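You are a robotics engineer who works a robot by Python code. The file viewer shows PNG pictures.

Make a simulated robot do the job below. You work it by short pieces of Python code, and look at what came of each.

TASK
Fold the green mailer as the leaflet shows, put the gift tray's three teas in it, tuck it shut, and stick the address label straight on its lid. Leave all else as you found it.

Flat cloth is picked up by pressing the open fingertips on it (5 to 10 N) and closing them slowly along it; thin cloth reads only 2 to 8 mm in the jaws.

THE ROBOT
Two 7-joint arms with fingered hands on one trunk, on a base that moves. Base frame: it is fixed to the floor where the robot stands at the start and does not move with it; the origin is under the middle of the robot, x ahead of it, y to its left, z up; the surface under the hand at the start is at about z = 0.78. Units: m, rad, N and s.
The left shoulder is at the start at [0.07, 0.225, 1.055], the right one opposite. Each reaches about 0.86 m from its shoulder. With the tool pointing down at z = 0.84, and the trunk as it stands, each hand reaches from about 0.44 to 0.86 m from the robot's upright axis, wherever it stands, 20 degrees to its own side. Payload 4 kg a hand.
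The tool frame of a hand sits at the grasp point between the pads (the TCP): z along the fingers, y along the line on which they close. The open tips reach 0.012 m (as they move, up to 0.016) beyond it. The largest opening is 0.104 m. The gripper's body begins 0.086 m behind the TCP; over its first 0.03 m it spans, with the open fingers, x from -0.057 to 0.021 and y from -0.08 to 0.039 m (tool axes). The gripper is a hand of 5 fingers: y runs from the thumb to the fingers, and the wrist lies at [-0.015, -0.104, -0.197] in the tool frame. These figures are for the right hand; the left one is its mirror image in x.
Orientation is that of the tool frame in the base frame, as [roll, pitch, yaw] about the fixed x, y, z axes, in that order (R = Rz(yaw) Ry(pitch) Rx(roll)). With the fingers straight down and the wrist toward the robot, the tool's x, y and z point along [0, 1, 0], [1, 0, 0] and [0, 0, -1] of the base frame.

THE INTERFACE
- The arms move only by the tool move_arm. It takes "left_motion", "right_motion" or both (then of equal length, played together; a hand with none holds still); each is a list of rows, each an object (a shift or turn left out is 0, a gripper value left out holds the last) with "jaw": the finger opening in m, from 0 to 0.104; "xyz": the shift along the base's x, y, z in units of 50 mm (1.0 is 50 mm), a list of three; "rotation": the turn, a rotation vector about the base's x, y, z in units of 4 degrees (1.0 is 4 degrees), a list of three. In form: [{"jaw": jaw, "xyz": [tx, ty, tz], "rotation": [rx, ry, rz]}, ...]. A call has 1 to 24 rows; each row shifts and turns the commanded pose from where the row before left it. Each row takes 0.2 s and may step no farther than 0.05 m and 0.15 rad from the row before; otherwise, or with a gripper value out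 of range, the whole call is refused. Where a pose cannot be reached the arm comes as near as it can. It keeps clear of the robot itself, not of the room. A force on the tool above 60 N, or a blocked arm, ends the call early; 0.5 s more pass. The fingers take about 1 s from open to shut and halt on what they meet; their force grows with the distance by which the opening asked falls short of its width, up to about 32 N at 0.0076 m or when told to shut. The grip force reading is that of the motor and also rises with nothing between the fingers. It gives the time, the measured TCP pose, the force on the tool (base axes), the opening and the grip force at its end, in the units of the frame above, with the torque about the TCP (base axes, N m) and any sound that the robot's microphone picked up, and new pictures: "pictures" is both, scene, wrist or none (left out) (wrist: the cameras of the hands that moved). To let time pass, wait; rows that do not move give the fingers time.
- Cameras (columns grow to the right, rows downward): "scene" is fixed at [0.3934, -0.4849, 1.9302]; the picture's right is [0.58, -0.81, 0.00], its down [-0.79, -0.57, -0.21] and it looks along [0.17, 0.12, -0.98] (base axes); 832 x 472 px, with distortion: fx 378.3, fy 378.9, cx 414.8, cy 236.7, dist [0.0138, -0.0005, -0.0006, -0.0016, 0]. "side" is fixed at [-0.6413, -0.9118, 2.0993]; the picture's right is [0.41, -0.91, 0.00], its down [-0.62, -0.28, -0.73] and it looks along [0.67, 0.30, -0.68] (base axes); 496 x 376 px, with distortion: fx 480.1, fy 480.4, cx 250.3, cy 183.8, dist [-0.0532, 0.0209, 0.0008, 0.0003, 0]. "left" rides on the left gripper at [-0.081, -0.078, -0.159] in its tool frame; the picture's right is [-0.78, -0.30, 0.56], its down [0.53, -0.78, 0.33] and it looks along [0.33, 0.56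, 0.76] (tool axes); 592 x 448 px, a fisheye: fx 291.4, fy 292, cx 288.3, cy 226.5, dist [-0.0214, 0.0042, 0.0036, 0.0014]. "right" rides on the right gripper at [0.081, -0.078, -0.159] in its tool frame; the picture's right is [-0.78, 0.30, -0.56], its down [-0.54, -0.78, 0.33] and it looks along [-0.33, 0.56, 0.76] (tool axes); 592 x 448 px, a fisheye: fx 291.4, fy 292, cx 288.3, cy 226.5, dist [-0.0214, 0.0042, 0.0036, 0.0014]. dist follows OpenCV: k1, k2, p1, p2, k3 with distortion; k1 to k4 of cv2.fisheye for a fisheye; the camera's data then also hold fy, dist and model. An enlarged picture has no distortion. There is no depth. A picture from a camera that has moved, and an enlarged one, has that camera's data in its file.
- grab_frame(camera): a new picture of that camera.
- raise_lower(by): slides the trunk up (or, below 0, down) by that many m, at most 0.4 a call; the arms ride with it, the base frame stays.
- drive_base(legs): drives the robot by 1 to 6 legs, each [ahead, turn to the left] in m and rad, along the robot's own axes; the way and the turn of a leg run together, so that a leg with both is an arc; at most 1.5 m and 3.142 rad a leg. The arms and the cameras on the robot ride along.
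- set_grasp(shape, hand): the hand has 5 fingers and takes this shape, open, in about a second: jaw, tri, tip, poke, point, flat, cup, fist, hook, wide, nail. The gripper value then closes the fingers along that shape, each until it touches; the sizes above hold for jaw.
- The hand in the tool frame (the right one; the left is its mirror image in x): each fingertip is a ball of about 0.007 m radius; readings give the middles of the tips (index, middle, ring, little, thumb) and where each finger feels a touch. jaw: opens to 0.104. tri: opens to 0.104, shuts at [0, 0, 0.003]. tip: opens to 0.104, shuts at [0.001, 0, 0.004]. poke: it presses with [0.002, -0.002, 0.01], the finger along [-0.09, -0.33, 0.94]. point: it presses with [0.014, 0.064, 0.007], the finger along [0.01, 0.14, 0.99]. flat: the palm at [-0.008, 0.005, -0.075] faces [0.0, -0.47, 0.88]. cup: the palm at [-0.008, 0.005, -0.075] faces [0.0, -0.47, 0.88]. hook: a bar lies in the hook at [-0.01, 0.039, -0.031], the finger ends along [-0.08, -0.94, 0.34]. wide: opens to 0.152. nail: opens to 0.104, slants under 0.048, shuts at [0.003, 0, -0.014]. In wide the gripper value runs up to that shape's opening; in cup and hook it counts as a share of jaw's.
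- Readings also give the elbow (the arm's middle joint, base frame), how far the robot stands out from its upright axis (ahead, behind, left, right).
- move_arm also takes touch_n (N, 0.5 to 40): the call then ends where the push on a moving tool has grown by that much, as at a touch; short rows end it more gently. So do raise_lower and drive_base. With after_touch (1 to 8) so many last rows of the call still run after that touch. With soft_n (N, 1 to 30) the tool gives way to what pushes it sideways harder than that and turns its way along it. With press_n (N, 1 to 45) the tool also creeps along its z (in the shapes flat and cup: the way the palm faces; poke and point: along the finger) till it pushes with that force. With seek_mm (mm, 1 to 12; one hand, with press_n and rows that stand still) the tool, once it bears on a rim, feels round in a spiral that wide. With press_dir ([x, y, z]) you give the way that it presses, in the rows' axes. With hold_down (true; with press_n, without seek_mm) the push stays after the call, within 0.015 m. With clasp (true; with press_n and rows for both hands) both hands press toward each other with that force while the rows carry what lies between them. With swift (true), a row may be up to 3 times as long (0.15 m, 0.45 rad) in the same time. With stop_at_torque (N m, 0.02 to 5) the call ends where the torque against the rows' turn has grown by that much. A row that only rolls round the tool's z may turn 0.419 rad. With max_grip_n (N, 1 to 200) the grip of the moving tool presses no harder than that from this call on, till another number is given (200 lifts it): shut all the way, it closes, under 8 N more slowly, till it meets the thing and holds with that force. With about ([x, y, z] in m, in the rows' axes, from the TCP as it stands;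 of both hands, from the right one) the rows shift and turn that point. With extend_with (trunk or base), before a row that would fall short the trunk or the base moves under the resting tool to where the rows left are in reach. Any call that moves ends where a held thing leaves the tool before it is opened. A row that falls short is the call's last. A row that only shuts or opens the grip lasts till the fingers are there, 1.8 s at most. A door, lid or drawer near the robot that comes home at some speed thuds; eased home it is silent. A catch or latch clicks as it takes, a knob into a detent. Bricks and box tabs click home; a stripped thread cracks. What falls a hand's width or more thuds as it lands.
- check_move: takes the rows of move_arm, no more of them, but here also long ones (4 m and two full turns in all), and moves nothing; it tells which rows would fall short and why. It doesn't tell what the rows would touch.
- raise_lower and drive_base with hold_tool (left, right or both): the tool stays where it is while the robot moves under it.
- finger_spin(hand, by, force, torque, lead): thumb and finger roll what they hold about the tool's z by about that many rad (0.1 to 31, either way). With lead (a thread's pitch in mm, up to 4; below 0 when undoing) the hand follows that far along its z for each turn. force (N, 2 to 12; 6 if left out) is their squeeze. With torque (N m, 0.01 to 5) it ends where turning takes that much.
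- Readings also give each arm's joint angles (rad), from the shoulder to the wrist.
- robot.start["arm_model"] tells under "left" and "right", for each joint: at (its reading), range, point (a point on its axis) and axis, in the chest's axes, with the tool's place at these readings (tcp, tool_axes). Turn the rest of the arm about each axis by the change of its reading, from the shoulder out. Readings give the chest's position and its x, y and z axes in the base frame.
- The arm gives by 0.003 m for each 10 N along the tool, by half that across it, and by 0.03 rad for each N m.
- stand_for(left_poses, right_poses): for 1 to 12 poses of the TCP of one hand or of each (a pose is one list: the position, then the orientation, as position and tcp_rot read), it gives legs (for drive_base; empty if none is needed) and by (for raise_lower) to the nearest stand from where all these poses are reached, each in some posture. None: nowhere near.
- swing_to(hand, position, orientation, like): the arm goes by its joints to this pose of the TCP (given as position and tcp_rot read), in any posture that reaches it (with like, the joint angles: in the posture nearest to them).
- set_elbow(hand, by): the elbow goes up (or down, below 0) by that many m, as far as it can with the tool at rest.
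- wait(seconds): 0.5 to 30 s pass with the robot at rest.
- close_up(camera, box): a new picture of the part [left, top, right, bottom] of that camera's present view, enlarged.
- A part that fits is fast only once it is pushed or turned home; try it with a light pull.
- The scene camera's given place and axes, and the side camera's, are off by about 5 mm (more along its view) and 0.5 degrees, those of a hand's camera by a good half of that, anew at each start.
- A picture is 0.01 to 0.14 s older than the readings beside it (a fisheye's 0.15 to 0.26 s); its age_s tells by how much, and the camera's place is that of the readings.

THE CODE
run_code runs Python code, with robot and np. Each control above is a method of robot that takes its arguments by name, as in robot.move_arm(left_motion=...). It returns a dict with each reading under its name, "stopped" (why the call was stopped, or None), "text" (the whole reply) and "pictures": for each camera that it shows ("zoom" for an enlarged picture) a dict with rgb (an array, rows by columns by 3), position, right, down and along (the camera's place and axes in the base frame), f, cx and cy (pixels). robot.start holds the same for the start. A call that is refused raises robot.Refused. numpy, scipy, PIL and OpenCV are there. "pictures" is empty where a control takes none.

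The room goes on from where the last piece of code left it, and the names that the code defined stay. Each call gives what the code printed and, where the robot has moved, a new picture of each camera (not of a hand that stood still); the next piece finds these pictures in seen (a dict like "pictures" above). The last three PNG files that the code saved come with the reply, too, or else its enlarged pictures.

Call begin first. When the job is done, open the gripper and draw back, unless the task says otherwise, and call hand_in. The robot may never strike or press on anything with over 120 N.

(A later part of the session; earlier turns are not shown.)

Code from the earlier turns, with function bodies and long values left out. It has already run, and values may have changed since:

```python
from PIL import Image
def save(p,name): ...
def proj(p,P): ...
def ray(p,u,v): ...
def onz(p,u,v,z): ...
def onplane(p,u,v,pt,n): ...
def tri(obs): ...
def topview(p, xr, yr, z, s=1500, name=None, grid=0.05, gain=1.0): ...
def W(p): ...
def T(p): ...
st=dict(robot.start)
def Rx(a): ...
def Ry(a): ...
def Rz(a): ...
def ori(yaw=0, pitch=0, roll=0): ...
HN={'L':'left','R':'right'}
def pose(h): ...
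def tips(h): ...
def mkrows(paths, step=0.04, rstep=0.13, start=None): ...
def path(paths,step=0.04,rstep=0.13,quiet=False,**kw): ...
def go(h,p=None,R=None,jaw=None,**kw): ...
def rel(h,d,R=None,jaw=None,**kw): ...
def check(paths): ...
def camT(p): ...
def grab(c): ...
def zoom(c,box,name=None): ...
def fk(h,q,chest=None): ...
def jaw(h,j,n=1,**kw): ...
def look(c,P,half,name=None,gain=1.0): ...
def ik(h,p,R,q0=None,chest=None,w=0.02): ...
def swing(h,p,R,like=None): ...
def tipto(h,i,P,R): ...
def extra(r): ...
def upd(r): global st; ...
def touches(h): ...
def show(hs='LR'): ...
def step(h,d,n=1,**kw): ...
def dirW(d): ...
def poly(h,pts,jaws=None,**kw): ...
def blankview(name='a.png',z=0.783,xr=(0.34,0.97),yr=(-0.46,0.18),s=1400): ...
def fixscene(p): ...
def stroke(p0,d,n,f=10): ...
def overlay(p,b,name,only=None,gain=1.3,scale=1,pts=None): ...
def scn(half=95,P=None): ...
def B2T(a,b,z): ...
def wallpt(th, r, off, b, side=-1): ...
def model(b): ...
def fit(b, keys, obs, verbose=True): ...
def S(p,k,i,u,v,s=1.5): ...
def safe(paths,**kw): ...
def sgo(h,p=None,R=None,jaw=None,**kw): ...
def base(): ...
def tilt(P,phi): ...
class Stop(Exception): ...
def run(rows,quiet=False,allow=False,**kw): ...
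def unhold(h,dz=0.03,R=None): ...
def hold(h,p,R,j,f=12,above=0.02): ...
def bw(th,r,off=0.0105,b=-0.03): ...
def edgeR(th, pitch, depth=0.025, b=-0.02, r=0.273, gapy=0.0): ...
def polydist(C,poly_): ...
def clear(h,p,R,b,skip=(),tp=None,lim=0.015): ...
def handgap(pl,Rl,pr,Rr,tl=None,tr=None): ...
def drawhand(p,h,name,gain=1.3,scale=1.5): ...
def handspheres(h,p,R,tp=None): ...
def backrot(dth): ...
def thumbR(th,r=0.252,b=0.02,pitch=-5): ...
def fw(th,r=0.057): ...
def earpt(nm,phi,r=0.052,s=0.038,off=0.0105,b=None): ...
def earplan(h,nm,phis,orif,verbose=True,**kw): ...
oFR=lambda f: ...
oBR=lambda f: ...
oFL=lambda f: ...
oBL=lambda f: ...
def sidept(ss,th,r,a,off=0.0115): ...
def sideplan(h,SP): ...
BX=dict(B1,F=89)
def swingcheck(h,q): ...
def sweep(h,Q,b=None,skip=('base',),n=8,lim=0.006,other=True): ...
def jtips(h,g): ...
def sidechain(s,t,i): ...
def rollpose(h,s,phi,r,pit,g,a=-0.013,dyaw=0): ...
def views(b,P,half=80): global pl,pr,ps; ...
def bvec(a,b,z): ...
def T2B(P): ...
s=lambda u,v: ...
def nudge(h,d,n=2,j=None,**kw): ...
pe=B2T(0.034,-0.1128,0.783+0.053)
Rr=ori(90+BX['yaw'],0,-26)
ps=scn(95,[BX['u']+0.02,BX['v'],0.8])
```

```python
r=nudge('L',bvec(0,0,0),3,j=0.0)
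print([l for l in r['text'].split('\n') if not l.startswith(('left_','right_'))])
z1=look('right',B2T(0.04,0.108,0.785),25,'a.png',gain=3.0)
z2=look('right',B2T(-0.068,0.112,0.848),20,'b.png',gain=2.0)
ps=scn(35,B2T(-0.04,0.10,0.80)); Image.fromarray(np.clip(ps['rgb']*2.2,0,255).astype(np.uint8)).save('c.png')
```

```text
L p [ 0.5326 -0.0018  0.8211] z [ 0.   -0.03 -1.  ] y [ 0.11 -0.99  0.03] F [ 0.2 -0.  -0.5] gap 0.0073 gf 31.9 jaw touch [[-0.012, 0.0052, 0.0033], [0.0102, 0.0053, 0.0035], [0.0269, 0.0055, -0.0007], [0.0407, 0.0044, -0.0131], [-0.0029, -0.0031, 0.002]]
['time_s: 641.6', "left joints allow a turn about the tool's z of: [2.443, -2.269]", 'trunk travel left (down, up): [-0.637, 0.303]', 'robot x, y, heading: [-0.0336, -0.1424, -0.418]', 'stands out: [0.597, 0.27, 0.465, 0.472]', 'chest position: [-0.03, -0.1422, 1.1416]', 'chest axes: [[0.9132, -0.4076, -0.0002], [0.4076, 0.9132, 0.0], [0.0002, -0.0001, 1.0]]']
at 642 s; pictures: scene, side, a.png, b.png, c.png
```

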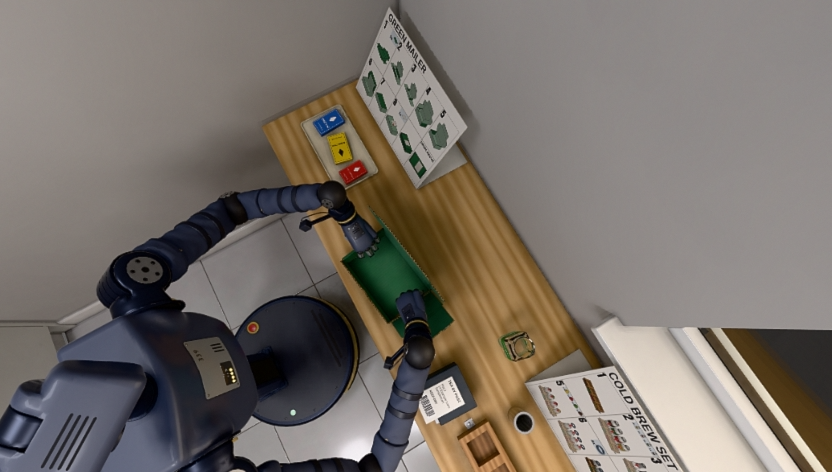

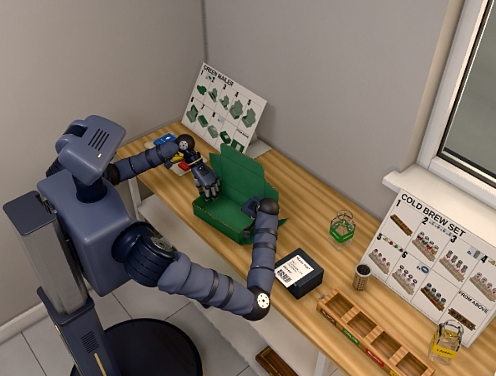

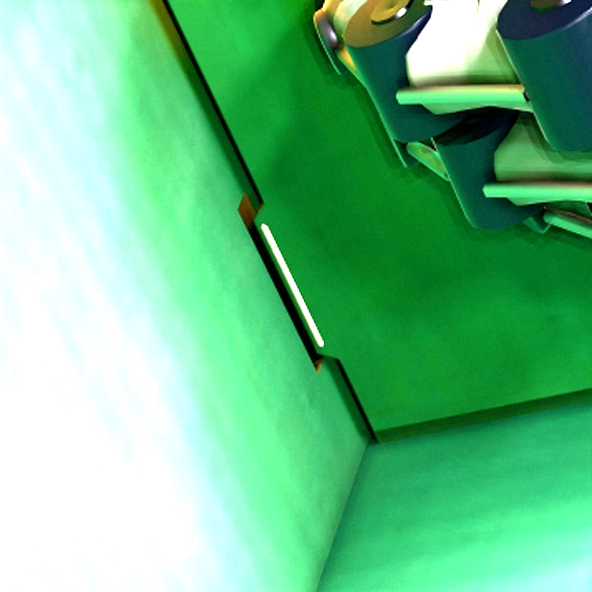

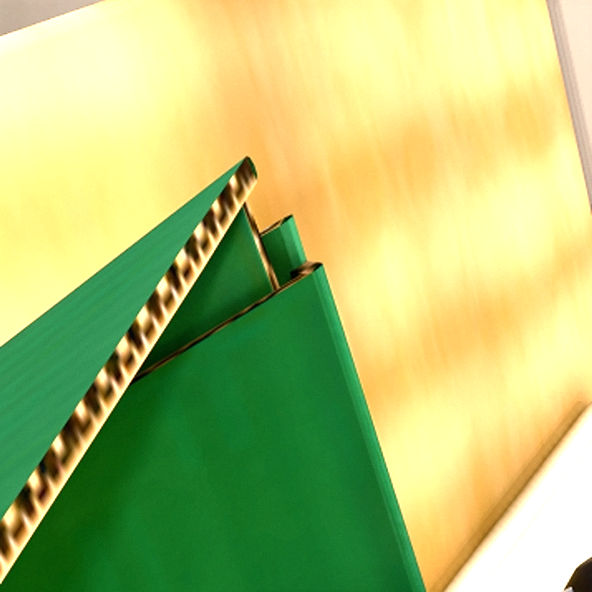

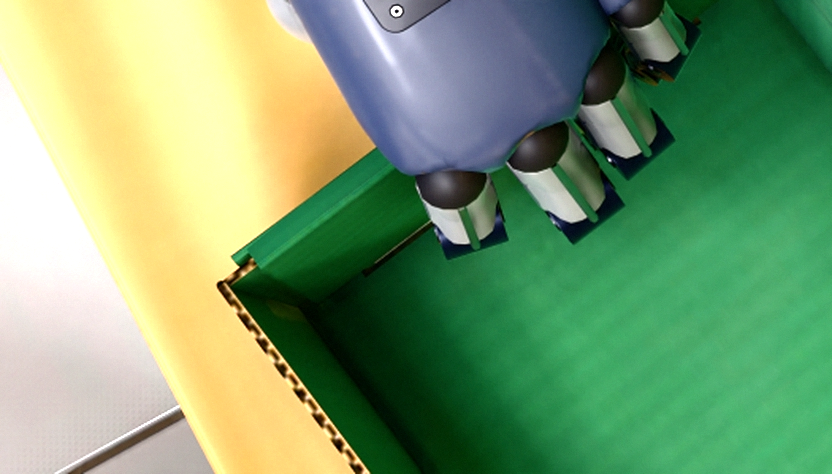

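```python
nudge('L',[0,0,0],3,j=0.010)
jaw('R',0.025,quiet=True)
rel('R',[-0.003,0,0.04],quiet=True)
Rr=ori(90+BX['yaw'],0,-15)
sgo('R',B2T(-0.036,-0.115,0.783+0.09),Rr)
BX.update(tL=72,iL=106)
ps=scn(95,[BX['u']+0.02,BX['v'],0.8]); overlay(ps,BX,'a.png',scale=1.5)
pr=grab('right'); overlay(pr,BX,'b.png',scale=1.5)
```

```text
L p [ 0.5327 -0.0018  0.8212] z [ 0.   -0.03 -1.  ] y [ 0.11 -0.99  0.03] F [-0.4  0.6 -1.2] gap 0.0118 gf 0.0 jaw touch [[-0.0118, 0.0068, 0.0024], [0.01, 0.005, 0.0031], None, None, [-0.0026, -0.0037, 0.0031]]
R p [ 0.5375 -0.2333  0.8749] z [ 0.26  0.03 -0.96] y [-0.12  0.99  0.  ] F [0.  0.2 0.9] gap 0.0246 gf 0.1 tip touch None
at 646 s; pictures: scene, right, side, a.png, b.png
```

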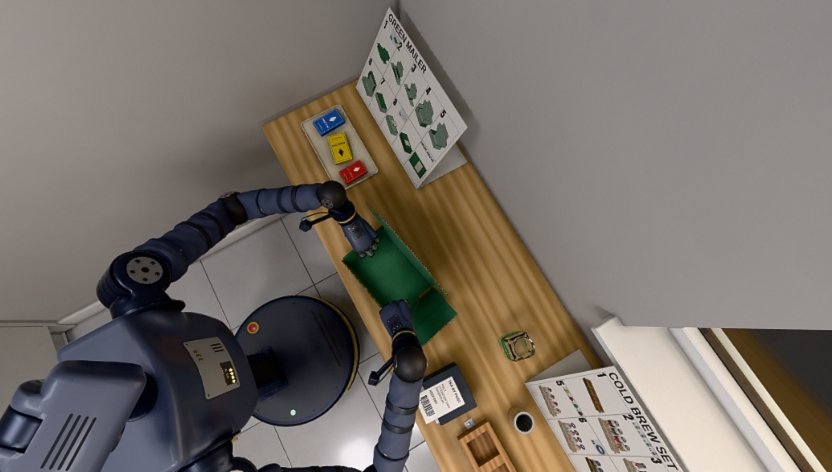

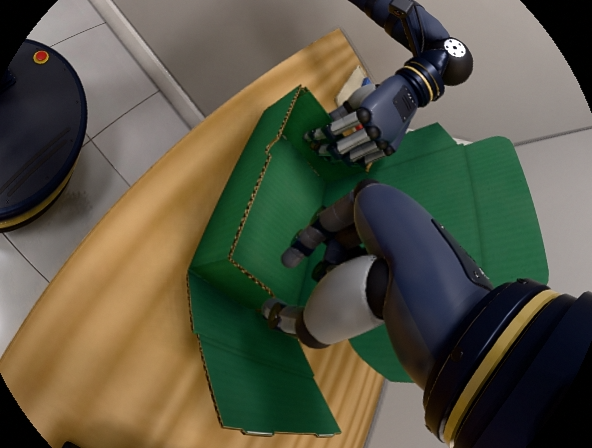

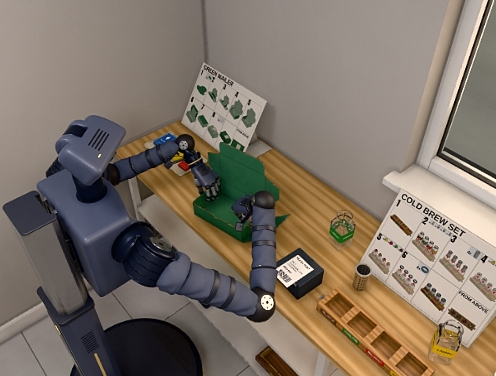

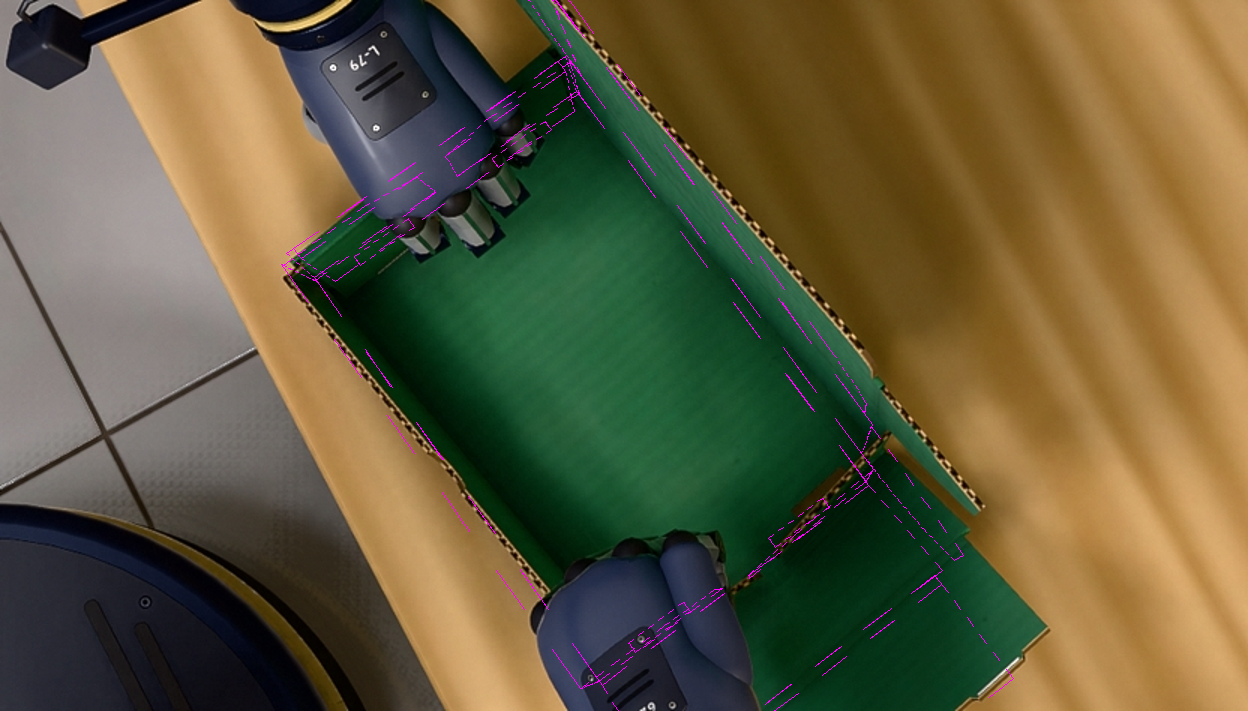

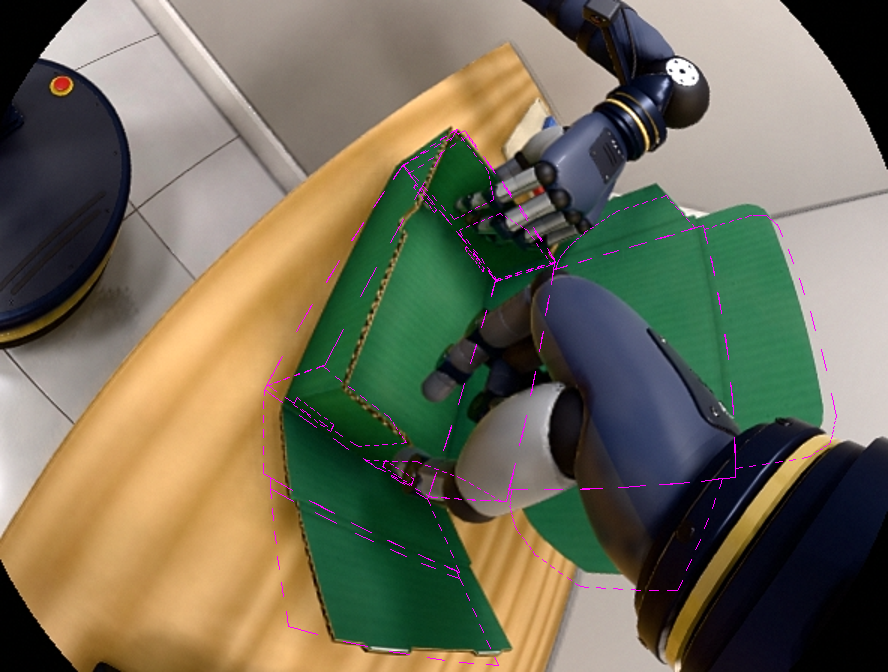

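```python
obs=[S(ps,'sR',1,968,534),S(ps,'iR',1,1047,629),S(ps,'F',1,288,279),S(ps,'B',2,889,434),S(ps,'sL',2,292,265),S(ps,'sL',1,554,50),S(ps,'F',(1,2),545,592),S(ps,'lid',2,877,383)]
BX.update(fit(BX,['u','v','yaw','sR','F','B','lid'],obs))
Rr=ori(90+BX['yaw'],0,-15)
pe=B2T(-0.036,-0.1128,0.783+0.052)
print(sweep('R',[(pe+[0,0,0.03],Rr),(pe,Rr)],lim=0.01))
sgo('R',pe+[0,0,0.03],Rr,0.025,quiet=True); sgo('R',pe,Rr,step=0.01)
jaw('R',0.0,max_grip_n=16)
for k in range(3):
    nudge('R',bvec(0.0018,0,-0.0019),2)
show('L')
ps=scn(95,[BX['u']+0.02,BX['v'],0.8]); overlay(ps,dict(BX,F=90),'a.png',scale=1.5)
```

```text
{'u': 0.5661, 'v': -0.1117, 'yaw': 11.4, 'sR': 43.5, 'F': 85.7, 'B': 90.1, 'lid': 1.7} res [ 0.6  1.9  0.1  0.1 -0.9  0.1 -0.9  1.4  0.5  0.1 -0.5  0.1 -1.1  0.6
  0.3 -0.2  1.5  0.5 -0.6  0.8 -4.1 -0.2]
{}
R p [ 0.5522 -0.2303  0.8323] z [ 0.26  0.05 -0.97] y [-0.2   0.98 -0.  ] F [-0.6 -0.4  0.1] gap 0.0246 gf 0.0 tip touch None
R p [ 0.5523 -0.2303  0.8322] z [ 0.26  0.05 -0.97] y [-0.2   0.98 -0.  ] F [ 0.1  0.9 -0.3] gap 0.0003 gf 15.3 tip touch [[0.0033, 0.0001, 0.0041], None, None, None, [0.0005, -0.0029, 0.0024]]
R p [ 0.5546 -0.2305  0.8322] z [ 0.26  0.05 -0.97] y [-0.2   0.98 -0.  ] F [-0.  -1.1  2.1] gap 0.0003 gf 15.9 tip touch [[0.0022, 0.0, 0.0043], None, None, None, [-0.0001, -0.0032, 0.002]]
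R p [ 0.5569 -0.2289  0.8303] z [ 0.25  0.05 -0.97] y [-0.2   0.98  0.  ] F [-0.8  0.6  3.2] gap 0.0003 gf 15.9 tip touch [[0.002, 0.0003, 0.0037], None, None, None, [0.0004, -0.0024, 0.0025]]
R p [ 0.5575 -0.2272  0.8292] z [ 0.25  0.05 -0.97] y [-0.2   0.98  0.  ] F [-1.3 -0.1  3.8] gap 0.0003 gf 15.9 tip touch [[0.0026, 0.0004, 0.0037], None, None, None, [-0.001, -0.0027, 0.0018]]
L p [ 5.315e-01 -7.000e-04  8.212e-01] z [ 0.   -0.03 -1.  ] y [ 0.11 -0.99  0.03] F [-0.  -1.1 -0.5] gap 0.0071 gf 0.5 jaw touch [[-0.0071, 0.0065, 0.0039], None, [0.0272, 0.0027, 0.0014], None, [0.0016, -0.005, 0.0035]]
at 651 s; pictures: scene, right, side, a.png
```

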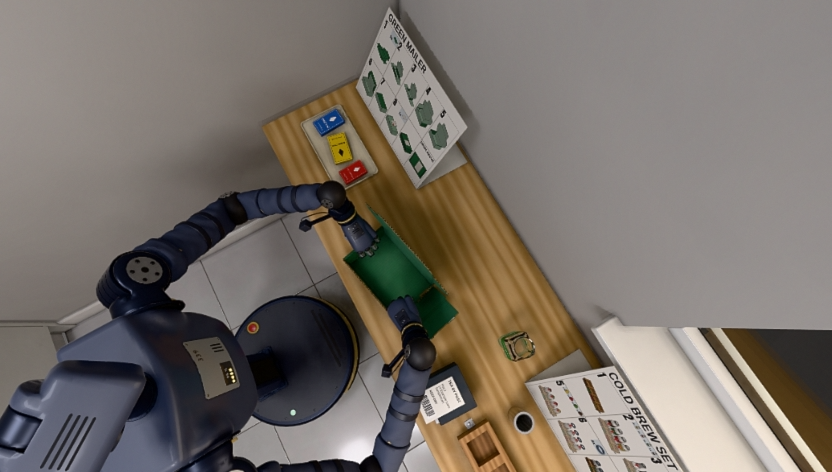

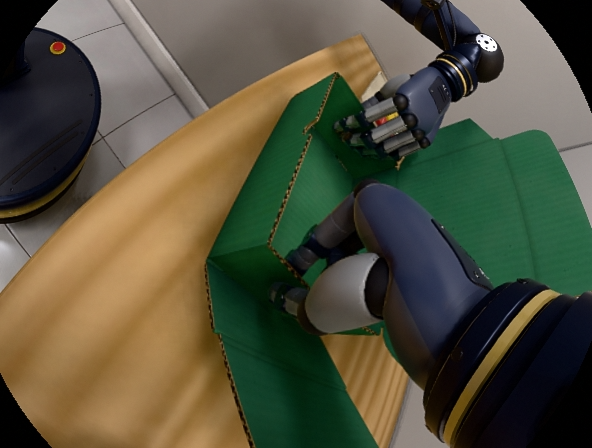

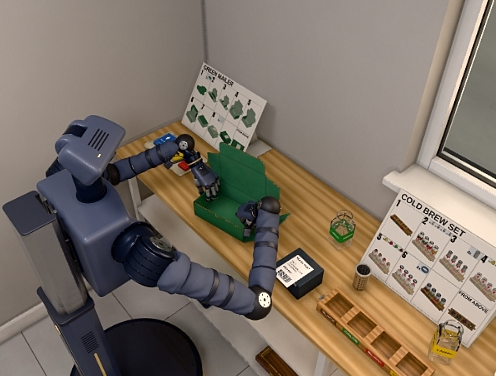

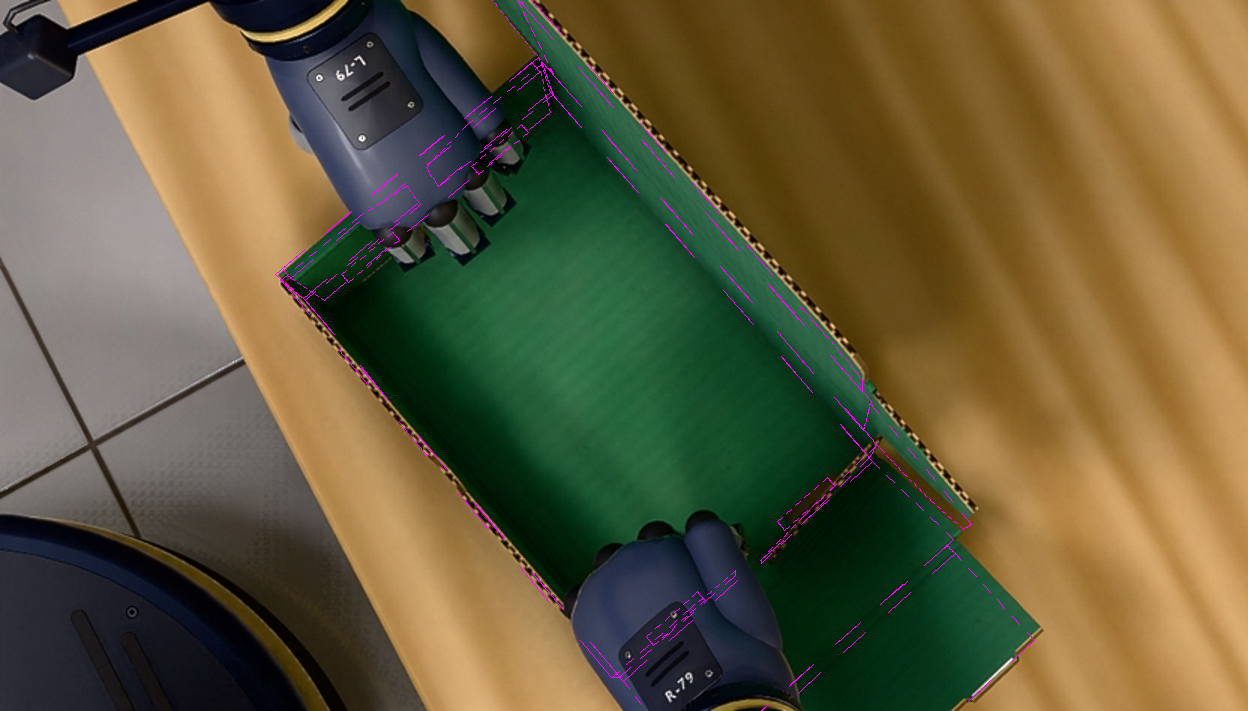

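```python
BX.update(F=89.5,B=89.5)
R=ori(-90+BX['yaw'],2)
print(T2B(pose('L')[0]))
go('L',None,R)
nudge('L',[0,0,0],3,j=0.0)
z1=look('right',B2T(0.04,0.108,0.785),25,'a.png',gain=3.0)
z2=look('right',B2T(-0.068,0.112,0.848),20,'b.png',gain=2.0)
```

```text
[-0.01192029  0.11575084  0.0382    ]
L p [ 5.313e-01 -8.000e-04  8.213e-01] z [ 0.01 -0.04 -1.  ] y [ 0.19 -0.98  0.04] F [-0.4 -2.3  1.4] gap 0.0068 gf 0.5 jaw touch [None, None, [0.0285, 0.0034, 0.0006], [0.043, 0.0041, -0.0122], [0.0, -0.0064, 0.0037]]
L p [ 0.5319 -0.0012  0.8202] z [ 0.01 -0.04 -1.  ] y [ 0.19 -0.98  0.04] F [-1.7  0.   0.1] gap 0.0047 gf 31.7 jaw touch [[-0.0074, 0.0054, 0.0028], [0.0113, 0.0041, 0.003], [0.0272, 0.0041, 0.0], [0.0425, 0.0045, -0.0133], [-0.0004, -0.0042, 0.0014]]
at 653 s; pictures: scene, left, side, a.png, b.png
```

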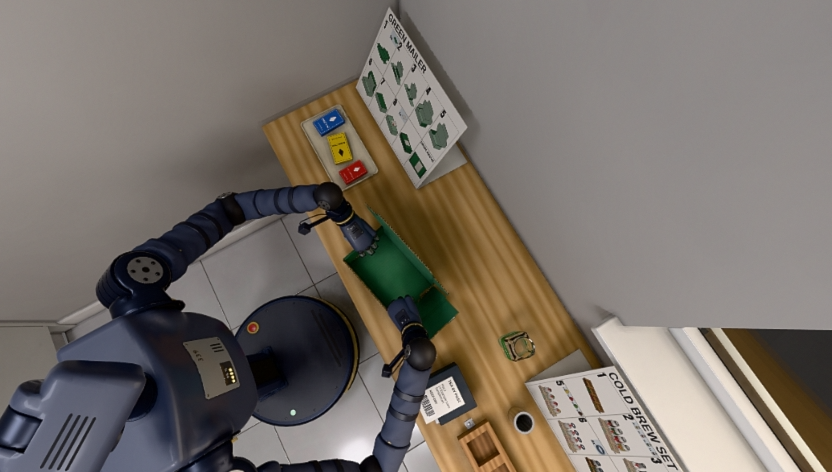

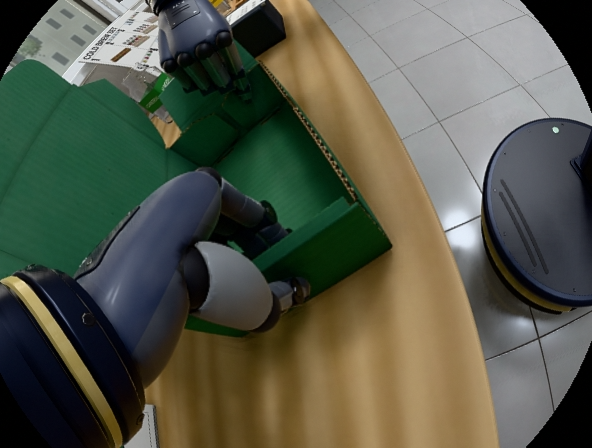

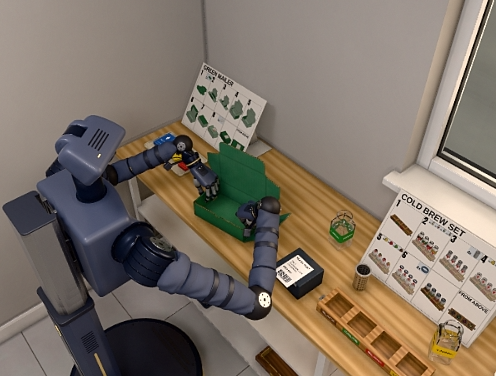

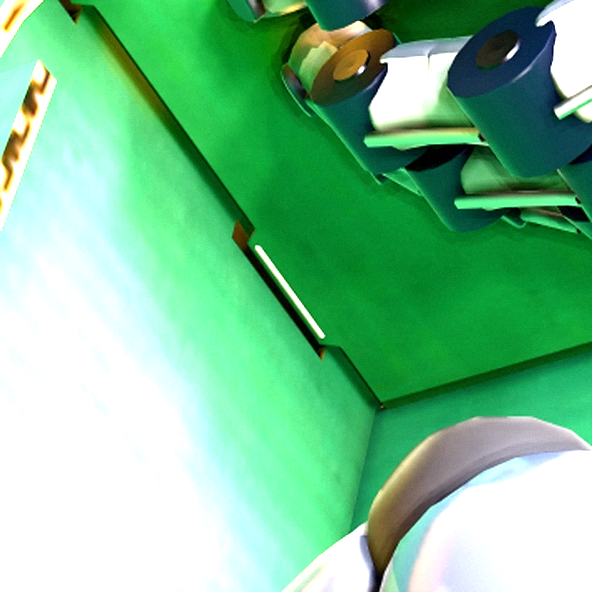

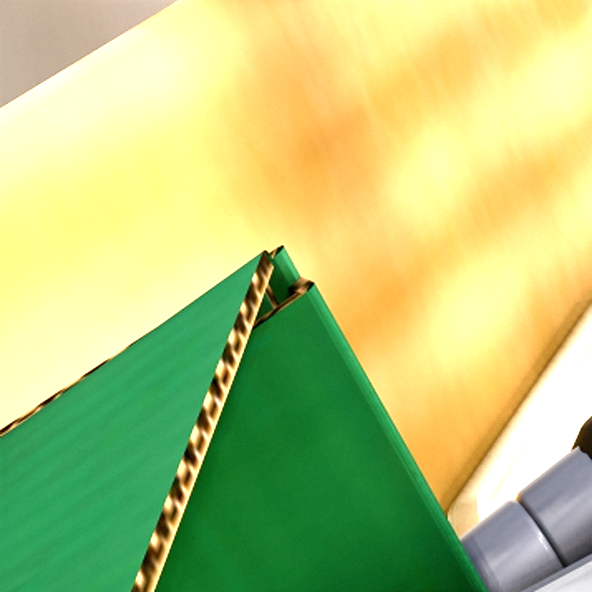

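```python
for k in range(4):
    rv=W(bvec(1,0,0))*np.sign(1)*2.0/4
    row={'xyz':[float(x) for x in W([0,0,-0.0018])/0.05],'rotation':[float(x) for x in rv]}
    r=run({'L':[row,{}]})
    print([l for l in r['text'].split('\n') if 'sound' in l or 'click' in l])
z1=look('right',B2T(0.04,0.108,0.785),25,'a.png',gain=3.0)
```

```text
L p [ 5.317e-01 -7.000e-04  8.210e-01] z [-0.  0. -1.] y [ 0.19 -0.98 -0.  ] F [-2.   1.   2.2] gap 0.0044 gf 31.8 jaw touch [[-0.0061, 0.0051, 0.0031], [0.0124, 0.0044, 0.0031], [0.027, 0.0039, -0.0006], [0.0417, 0.0034, -0.0133], [-0.0012, -0.0052, 0.0026]]
[]
L p [ 5.313e-01 -8.000e-04  8.210e-01] z [-0.01  0.03 -1.  ] y [ 0.19 -0.98 -0.03] F [-1.   1.3  4.4] gap 0.0043 gf 32.5 jaw touch [[-0.007, 0.0048, 0.0027], [0.0115, 0.0049, 0.0031], [0.0265, 0.0027, 0.0], [0.0409, 0.0019, -0.0127], [0.0002, -0.0046, 0.0016]]
[]
L p [ 0.5315 -0.0012  0.8208] z [-0.01  0.06 -1.  ] y [ 0.19 -0.98 -0.07] F [-1.7  1.5  7.3] gap 0.0042 gf 32.2 jaw touch [[-0.0062, 0.0038, 0.0031], [0.0127, 0.0042, 0.0026], [0.0273, 0.003, 0.0007], [0.0422, 0.0025, -0.0118], [-0.0007, -0.0053, 0.0018]]
[]
L p [ 0.5309 -0.0038  0.8199] z [-0.02  0.09 -1.  ] y [ 0.19 -0.98 -0.1 ] F [-2.7  2.4 12.2] gap 0.0042 gf 32.1 jaw touch [[-0.0055, 0.003, 0.0037], [0.0125, 0.0038, 0.0029], [0.0266, 0.0035, -0.0002], [0.0425, 0.0006, -0.0123], [0.0004, -0.0057, 0.0022]]
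[]
at 655 s; pictures: scene, left, side, a.png
```

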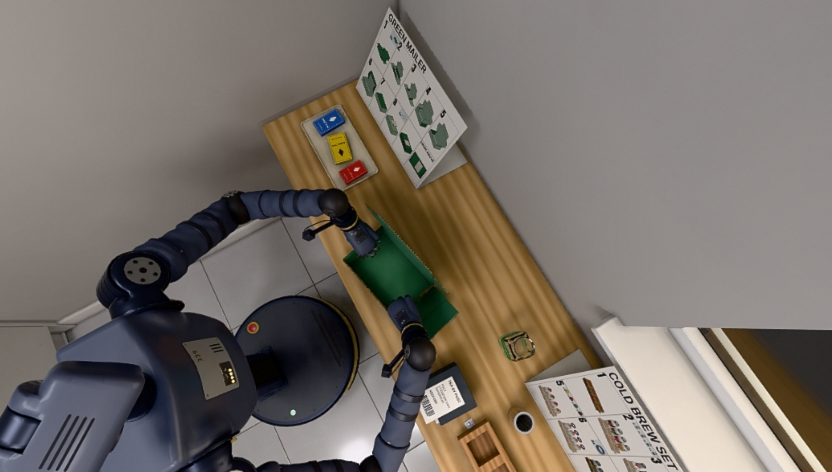

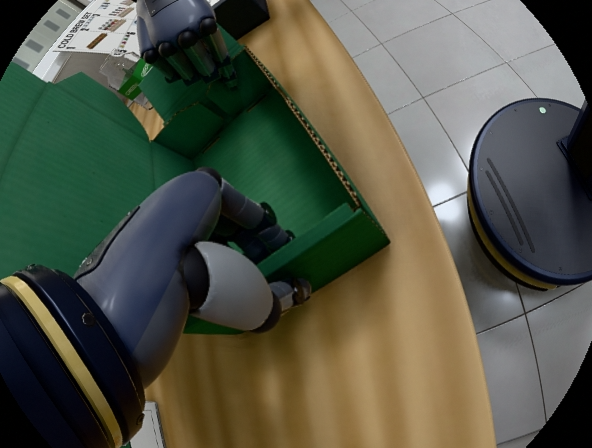

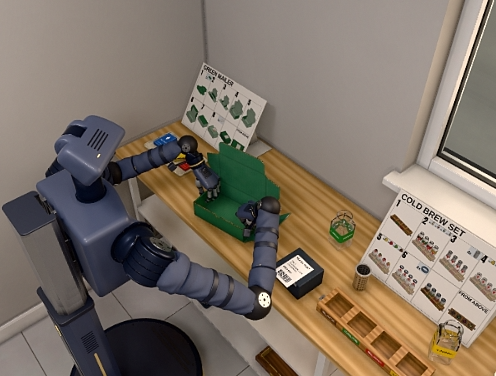

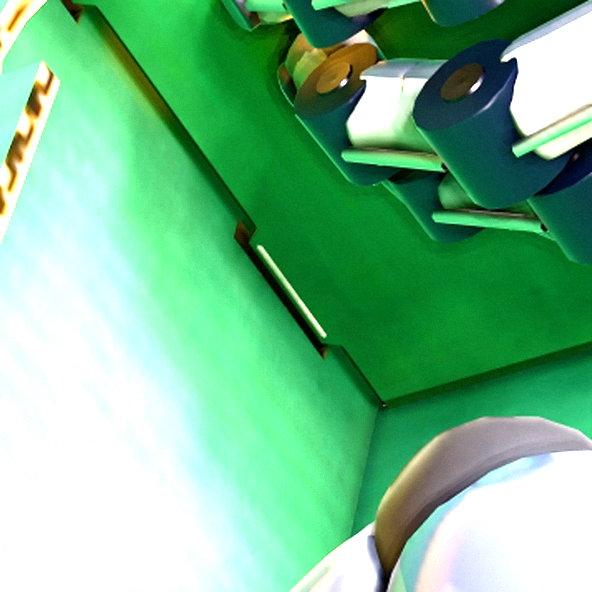

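```python
nudge('L',[0,0,0.006],2,quiet=True)
R=ori(-90+BX['yaw'],0)
jaw('L',0.03,quiet=True)
go('L',B2T(-0.012,0.112,0.783+0.088),R,quiet=True)
z1=look('right',B2T(0.0,0.108,0.81),80,'a.png',gain=2.5)
show('LR')
BX.update(tL=72,iL=100)
ps=scn(60,B2T(0,0.08,0.82)); overlay(ps,BX,'c.png',scale=1.5)
pl=grab('left'); overlay(pl,BX,'b.png',scale=1.5)
```

```text
L p [ 0.5313 -0.0054  0.8708] z [ 0.  0. -1.] y [ 0.2  -0.98 -0.  ] F [ 0.3  0.6 -0.3] gap 0.0295 gf 0.1 jaw touch None
R p [ 0.5584 -0.2281  0.8294] z [ 0.26  0.05 -0.97] y [-0.19  0.98  0.  ] F [-0.4  0.9  4.2] gap 0.0003 gf 15.8 tip touch [[0.0026, 0.001, 0.0038], None, None, None, [0.0012, -0.0027, 0.0022]]
at 658 s; pictures: scene, left, side, a.png, c.png, b.png
```

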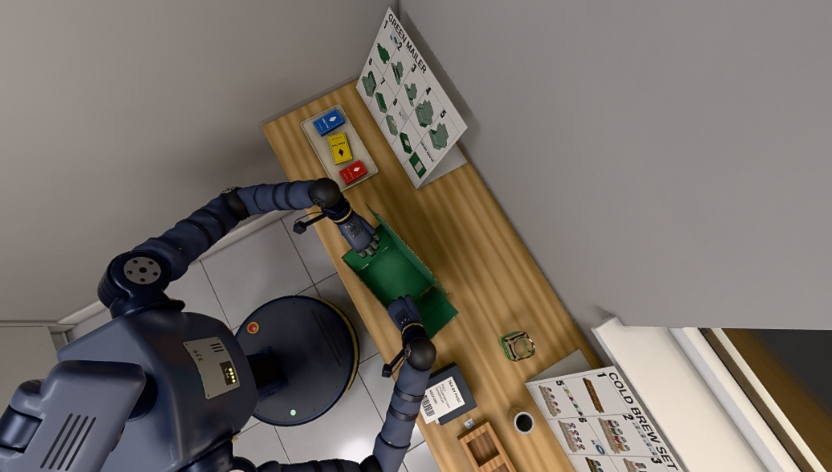

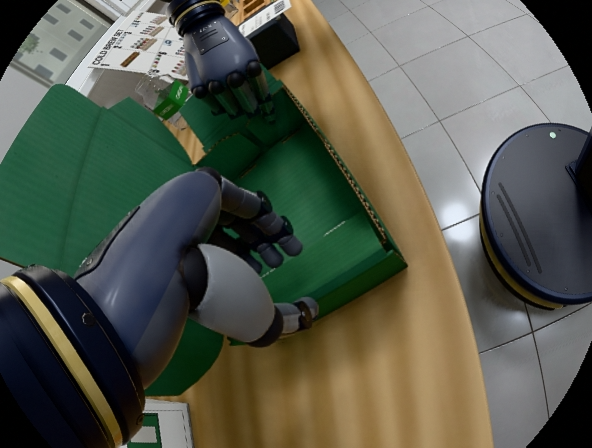

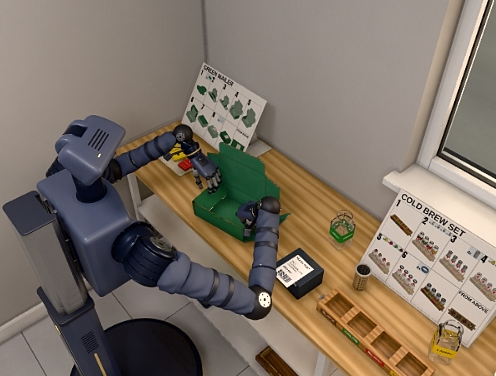

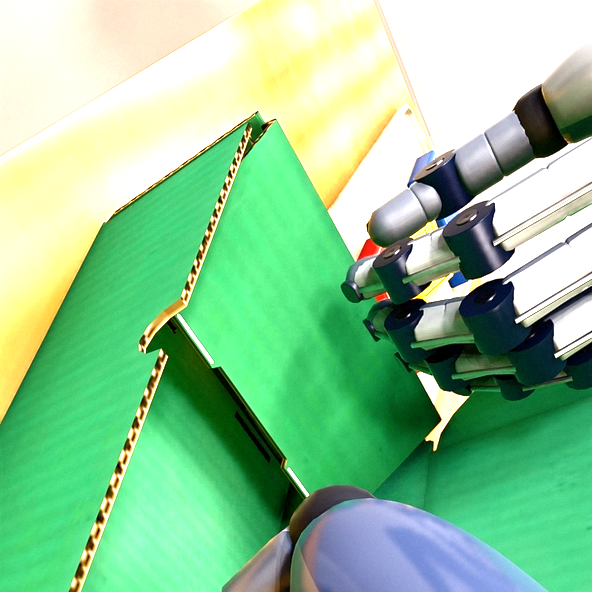

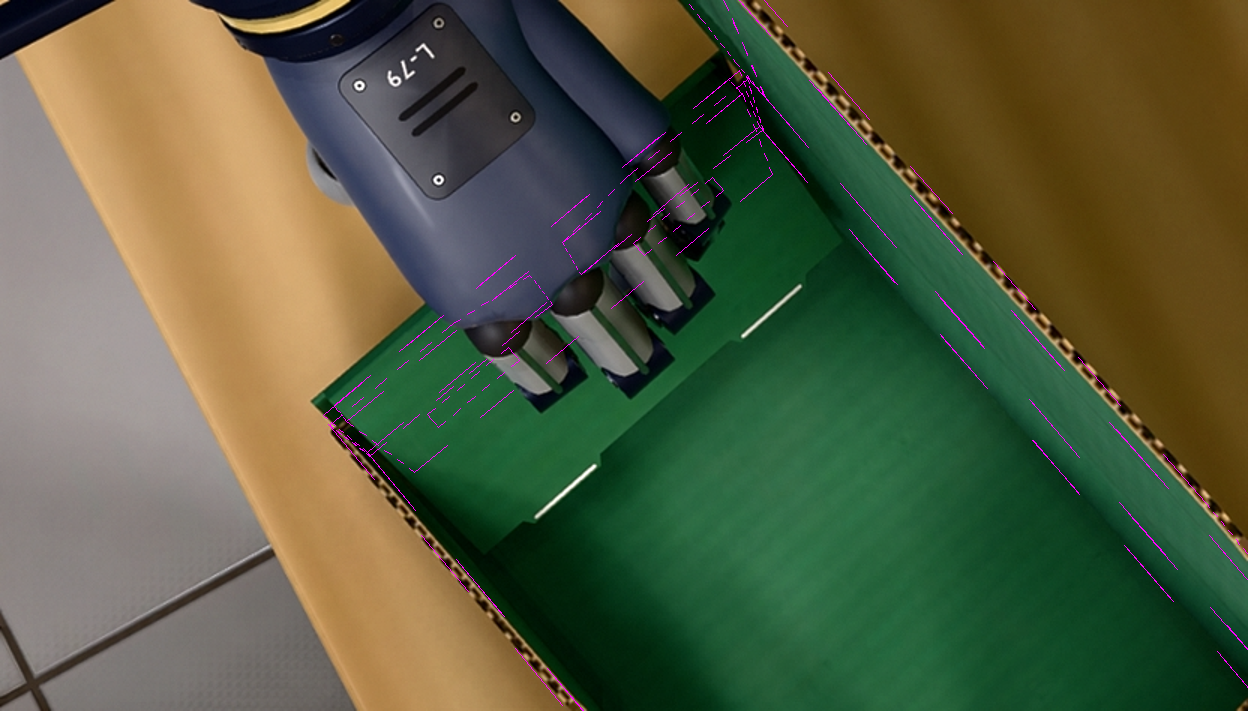

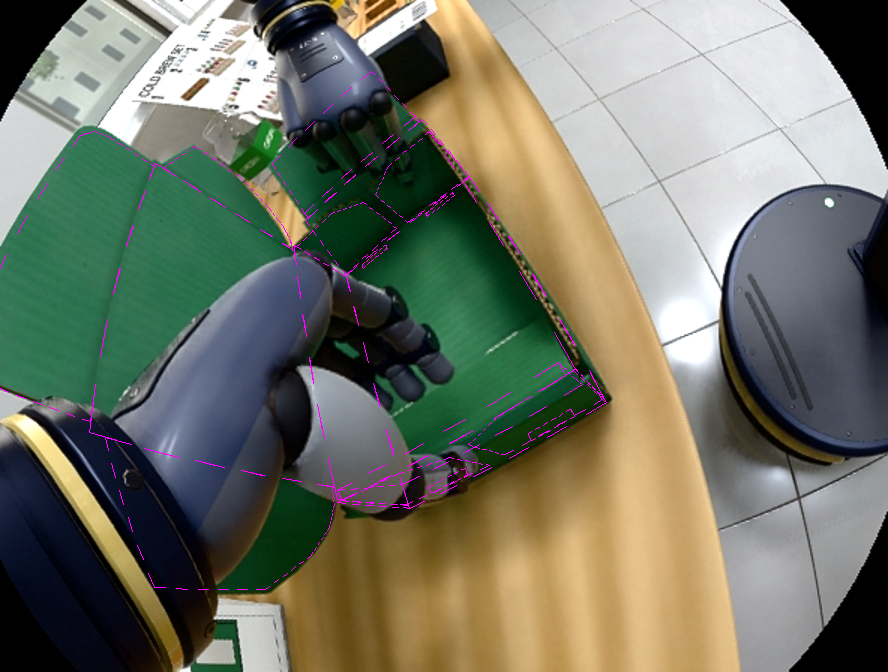

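```python
def snd(r):
    s=[l for l in r['text'].split('\n') if 'sound' in l or 'click' in l or 'hear' in l]
    if s: print('SOUND',s)
jaw('L',0.04,quiet=True)
R=ori(-90+BX['yaw'],0);tp=(np.array(st['left_fingertips'][0])+np.array(st['left_fingertips'][1]))/2
def ballat(a,b,z): return B2T(a,b,0.783+z)-R@tp
go('L',ballat(-0.005,0.136,0.09),R,quiet=True)
go('L',ballat(-0.005,0.136,0.077),R,quiet=True)
r=go('L',ballat(-0.005,0.122,0.077),R,step=0.005)
r=go('L',ballat(-0.005,0.113,0.077),R,step=0.003);snd(r)
show('R')
z1=look('right',B2T(0.0,0.108,0.81),80,'a.png',gain=2.5)
pl=grab('left'); overlay(pl,BX,'b.png',scale=1.5)
```

```text
L p [0.5279 0.0325 0.8645] z [-0.  0. -1.] y [ 0.19 -0.98 -0.  ] F [-0.1  0.5  2.3] gap 0.039 gf 0.1 jaw touch [[-0.0067, 0.0309, 0.0089], [0.0108, 0.0316, 0.0087], None, None, None]
L p [0.5313 0.0255 0.8637] z [ 0. -0. -1.] y [ 0.2  -0.98  0.  ] F [-0.6  2.6  2.8] gap 0.0387 gf 0.0 jaw touch [[-0.0058, 0.0305, 0.0089], [0.0105, 0.0297, 0.0096], None, None, None]
R p [ 0.558  -0.2282  0.829 ] z [ 0.26  0.05 -0.97] y [-0.2   0.98  0.  ] F [ 1.  -0.1  3.8] gap 0.0003 gf 15.8 tip touch [[0.0016, -0.0005, 0.0038], None, None, None, [0.0011, -0.0021, 0.0024]]
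at 663 s; pictures: scene, left, side, a.png, b.png
```

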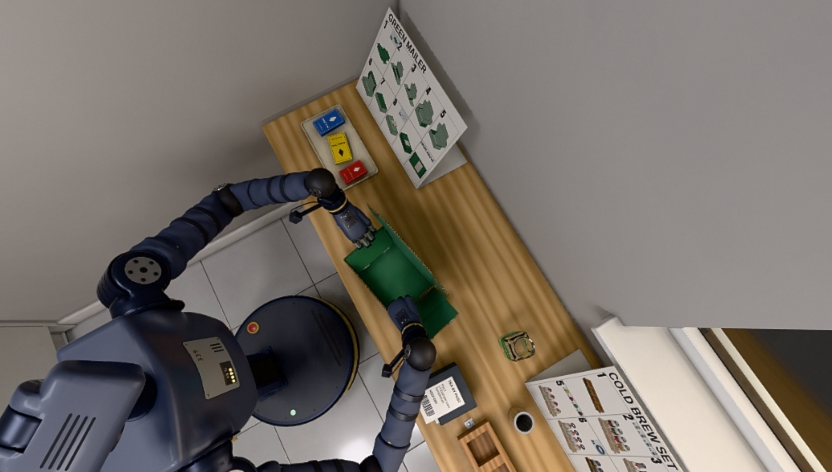

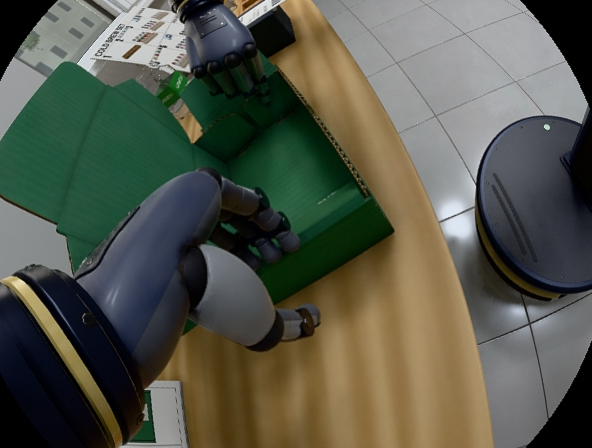

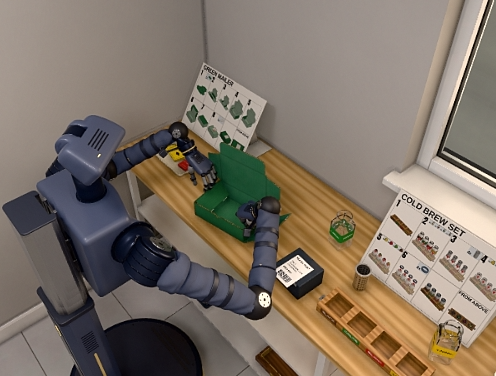

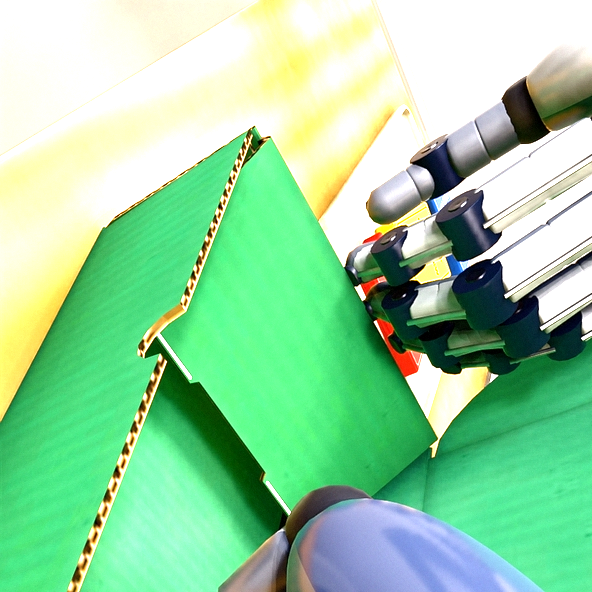

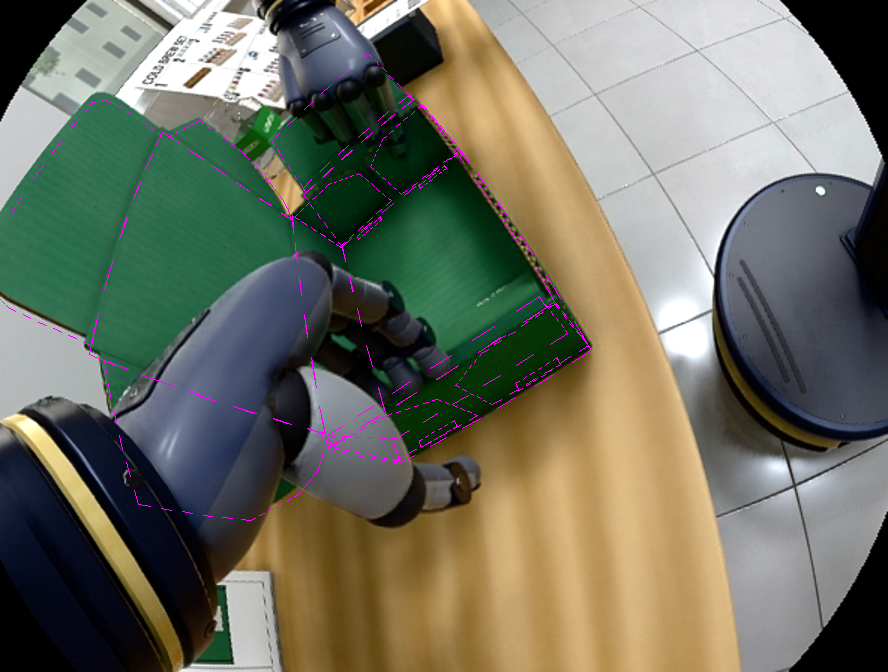

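```python
def cang(h,i):
    t=st[HN[h]+'_touch'];f=st[HN[h]+'_fingertips']
    if t is None or t[i] is None: return None
    d=np.array(t[i])-np.array(f[i]);return round(float(np.degrees(np.arctan2(d[1],d[2]))))
for k in range(6):
    r=nudge('L',bvec(0,-0.0004,-0.002),2);print('   angles',cang('L',0),cang('L',1),np.round(T2B(pose('L')[0]+pose('L')[1]@np.array(st['left_fingertips'][1])),4))
    if st['left_contact_force'][2]>24: break
z1=look('right',B2T(0.0,0.108,0.81),80,'a.png',gain=2.0)
```

```text
L p [0.5324 0.0252 0.8645] z [ 0. -0. -1.] y [ 0.2  -0.98  0.  ] F [0.  4.7 5. ] gap 0.0384 gf 0.1 jaw touch [[-0.0056, 0.0278, 0.0121], [0.0117, 0.029, 0.0097], None, None, None]
   angles 12 30 [0.0056 0.1149 0.077 ]
L p [0.5313 0.024  0.8644] z [ 0.01 -0.01 -1.  ] y [ 0.2  -0.98  0.01] F [-1.2  4.6  7.1] gap 0.04 gf 0.0 jaw touch [[-0.0077, 0.0279, 0.0115], [0.011, 0.03, 0.0102], None, None, None]
   angles 0 36 [0.0042 0.1139 0.077 ]
L p [0.5311 0.024  0.8643] z [ 0.01 -0.01 -1.  ] y [ 0.2  -0.98  0.01] F [-0.5  5.3 12.2] gap 0.0403 gf 0.1 jaw touch [[-0.0085, 0.0279, 0.0119], [0.0114, 0.0306, 0.01], None, None, None]
   angles 9 30 [0.0034 0.1131 0.078 ]
L p [0.5338 0.0245 0.8642] z [ 0.01 -0.01 -1.  ] y [ 0.2  -0.98  0.02] F [ 0.4  5.  13.8] gap 0.0401 gf 0.1 jaw touch [[-0.0087, 0.0269, 0.0119], [0.0103, 0.0295, 0.0109], None, None, None]
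   angles 4 15 [0.0058 0.1121 0.0772]
L p [0.5336 0.0244 0.864 ] z [ 0.01 -0.02 -1.  ] y [ 0.2  -0.98  0.02] F [-1.2  4.3 17.5] gap 0.0398 gf 0.1 jaw touch [[-0.0084, 0.0265, 0.012], [0.0099, 0.0299, 0.0108], None, None, None]
   angles 1 18 [0.0056 0.112  0.0772]
L p [0.5327 0.0224 0.864 ] z [ 0.01 -0.02 -1.  ] y [ 0.2  -0.98  0.02] F [-2.8  3.7 19.4] gap 0.0398 gf 0.3 jaw touch [[-0.0099, 0.0276, 0.0122], [0.0072, 0.0255, 0.0113], None, None, None]
   angles 8 -15 [0.0048 0.1107 0.0773]
at 668 s; pictures: scene, left, side, a.png
```

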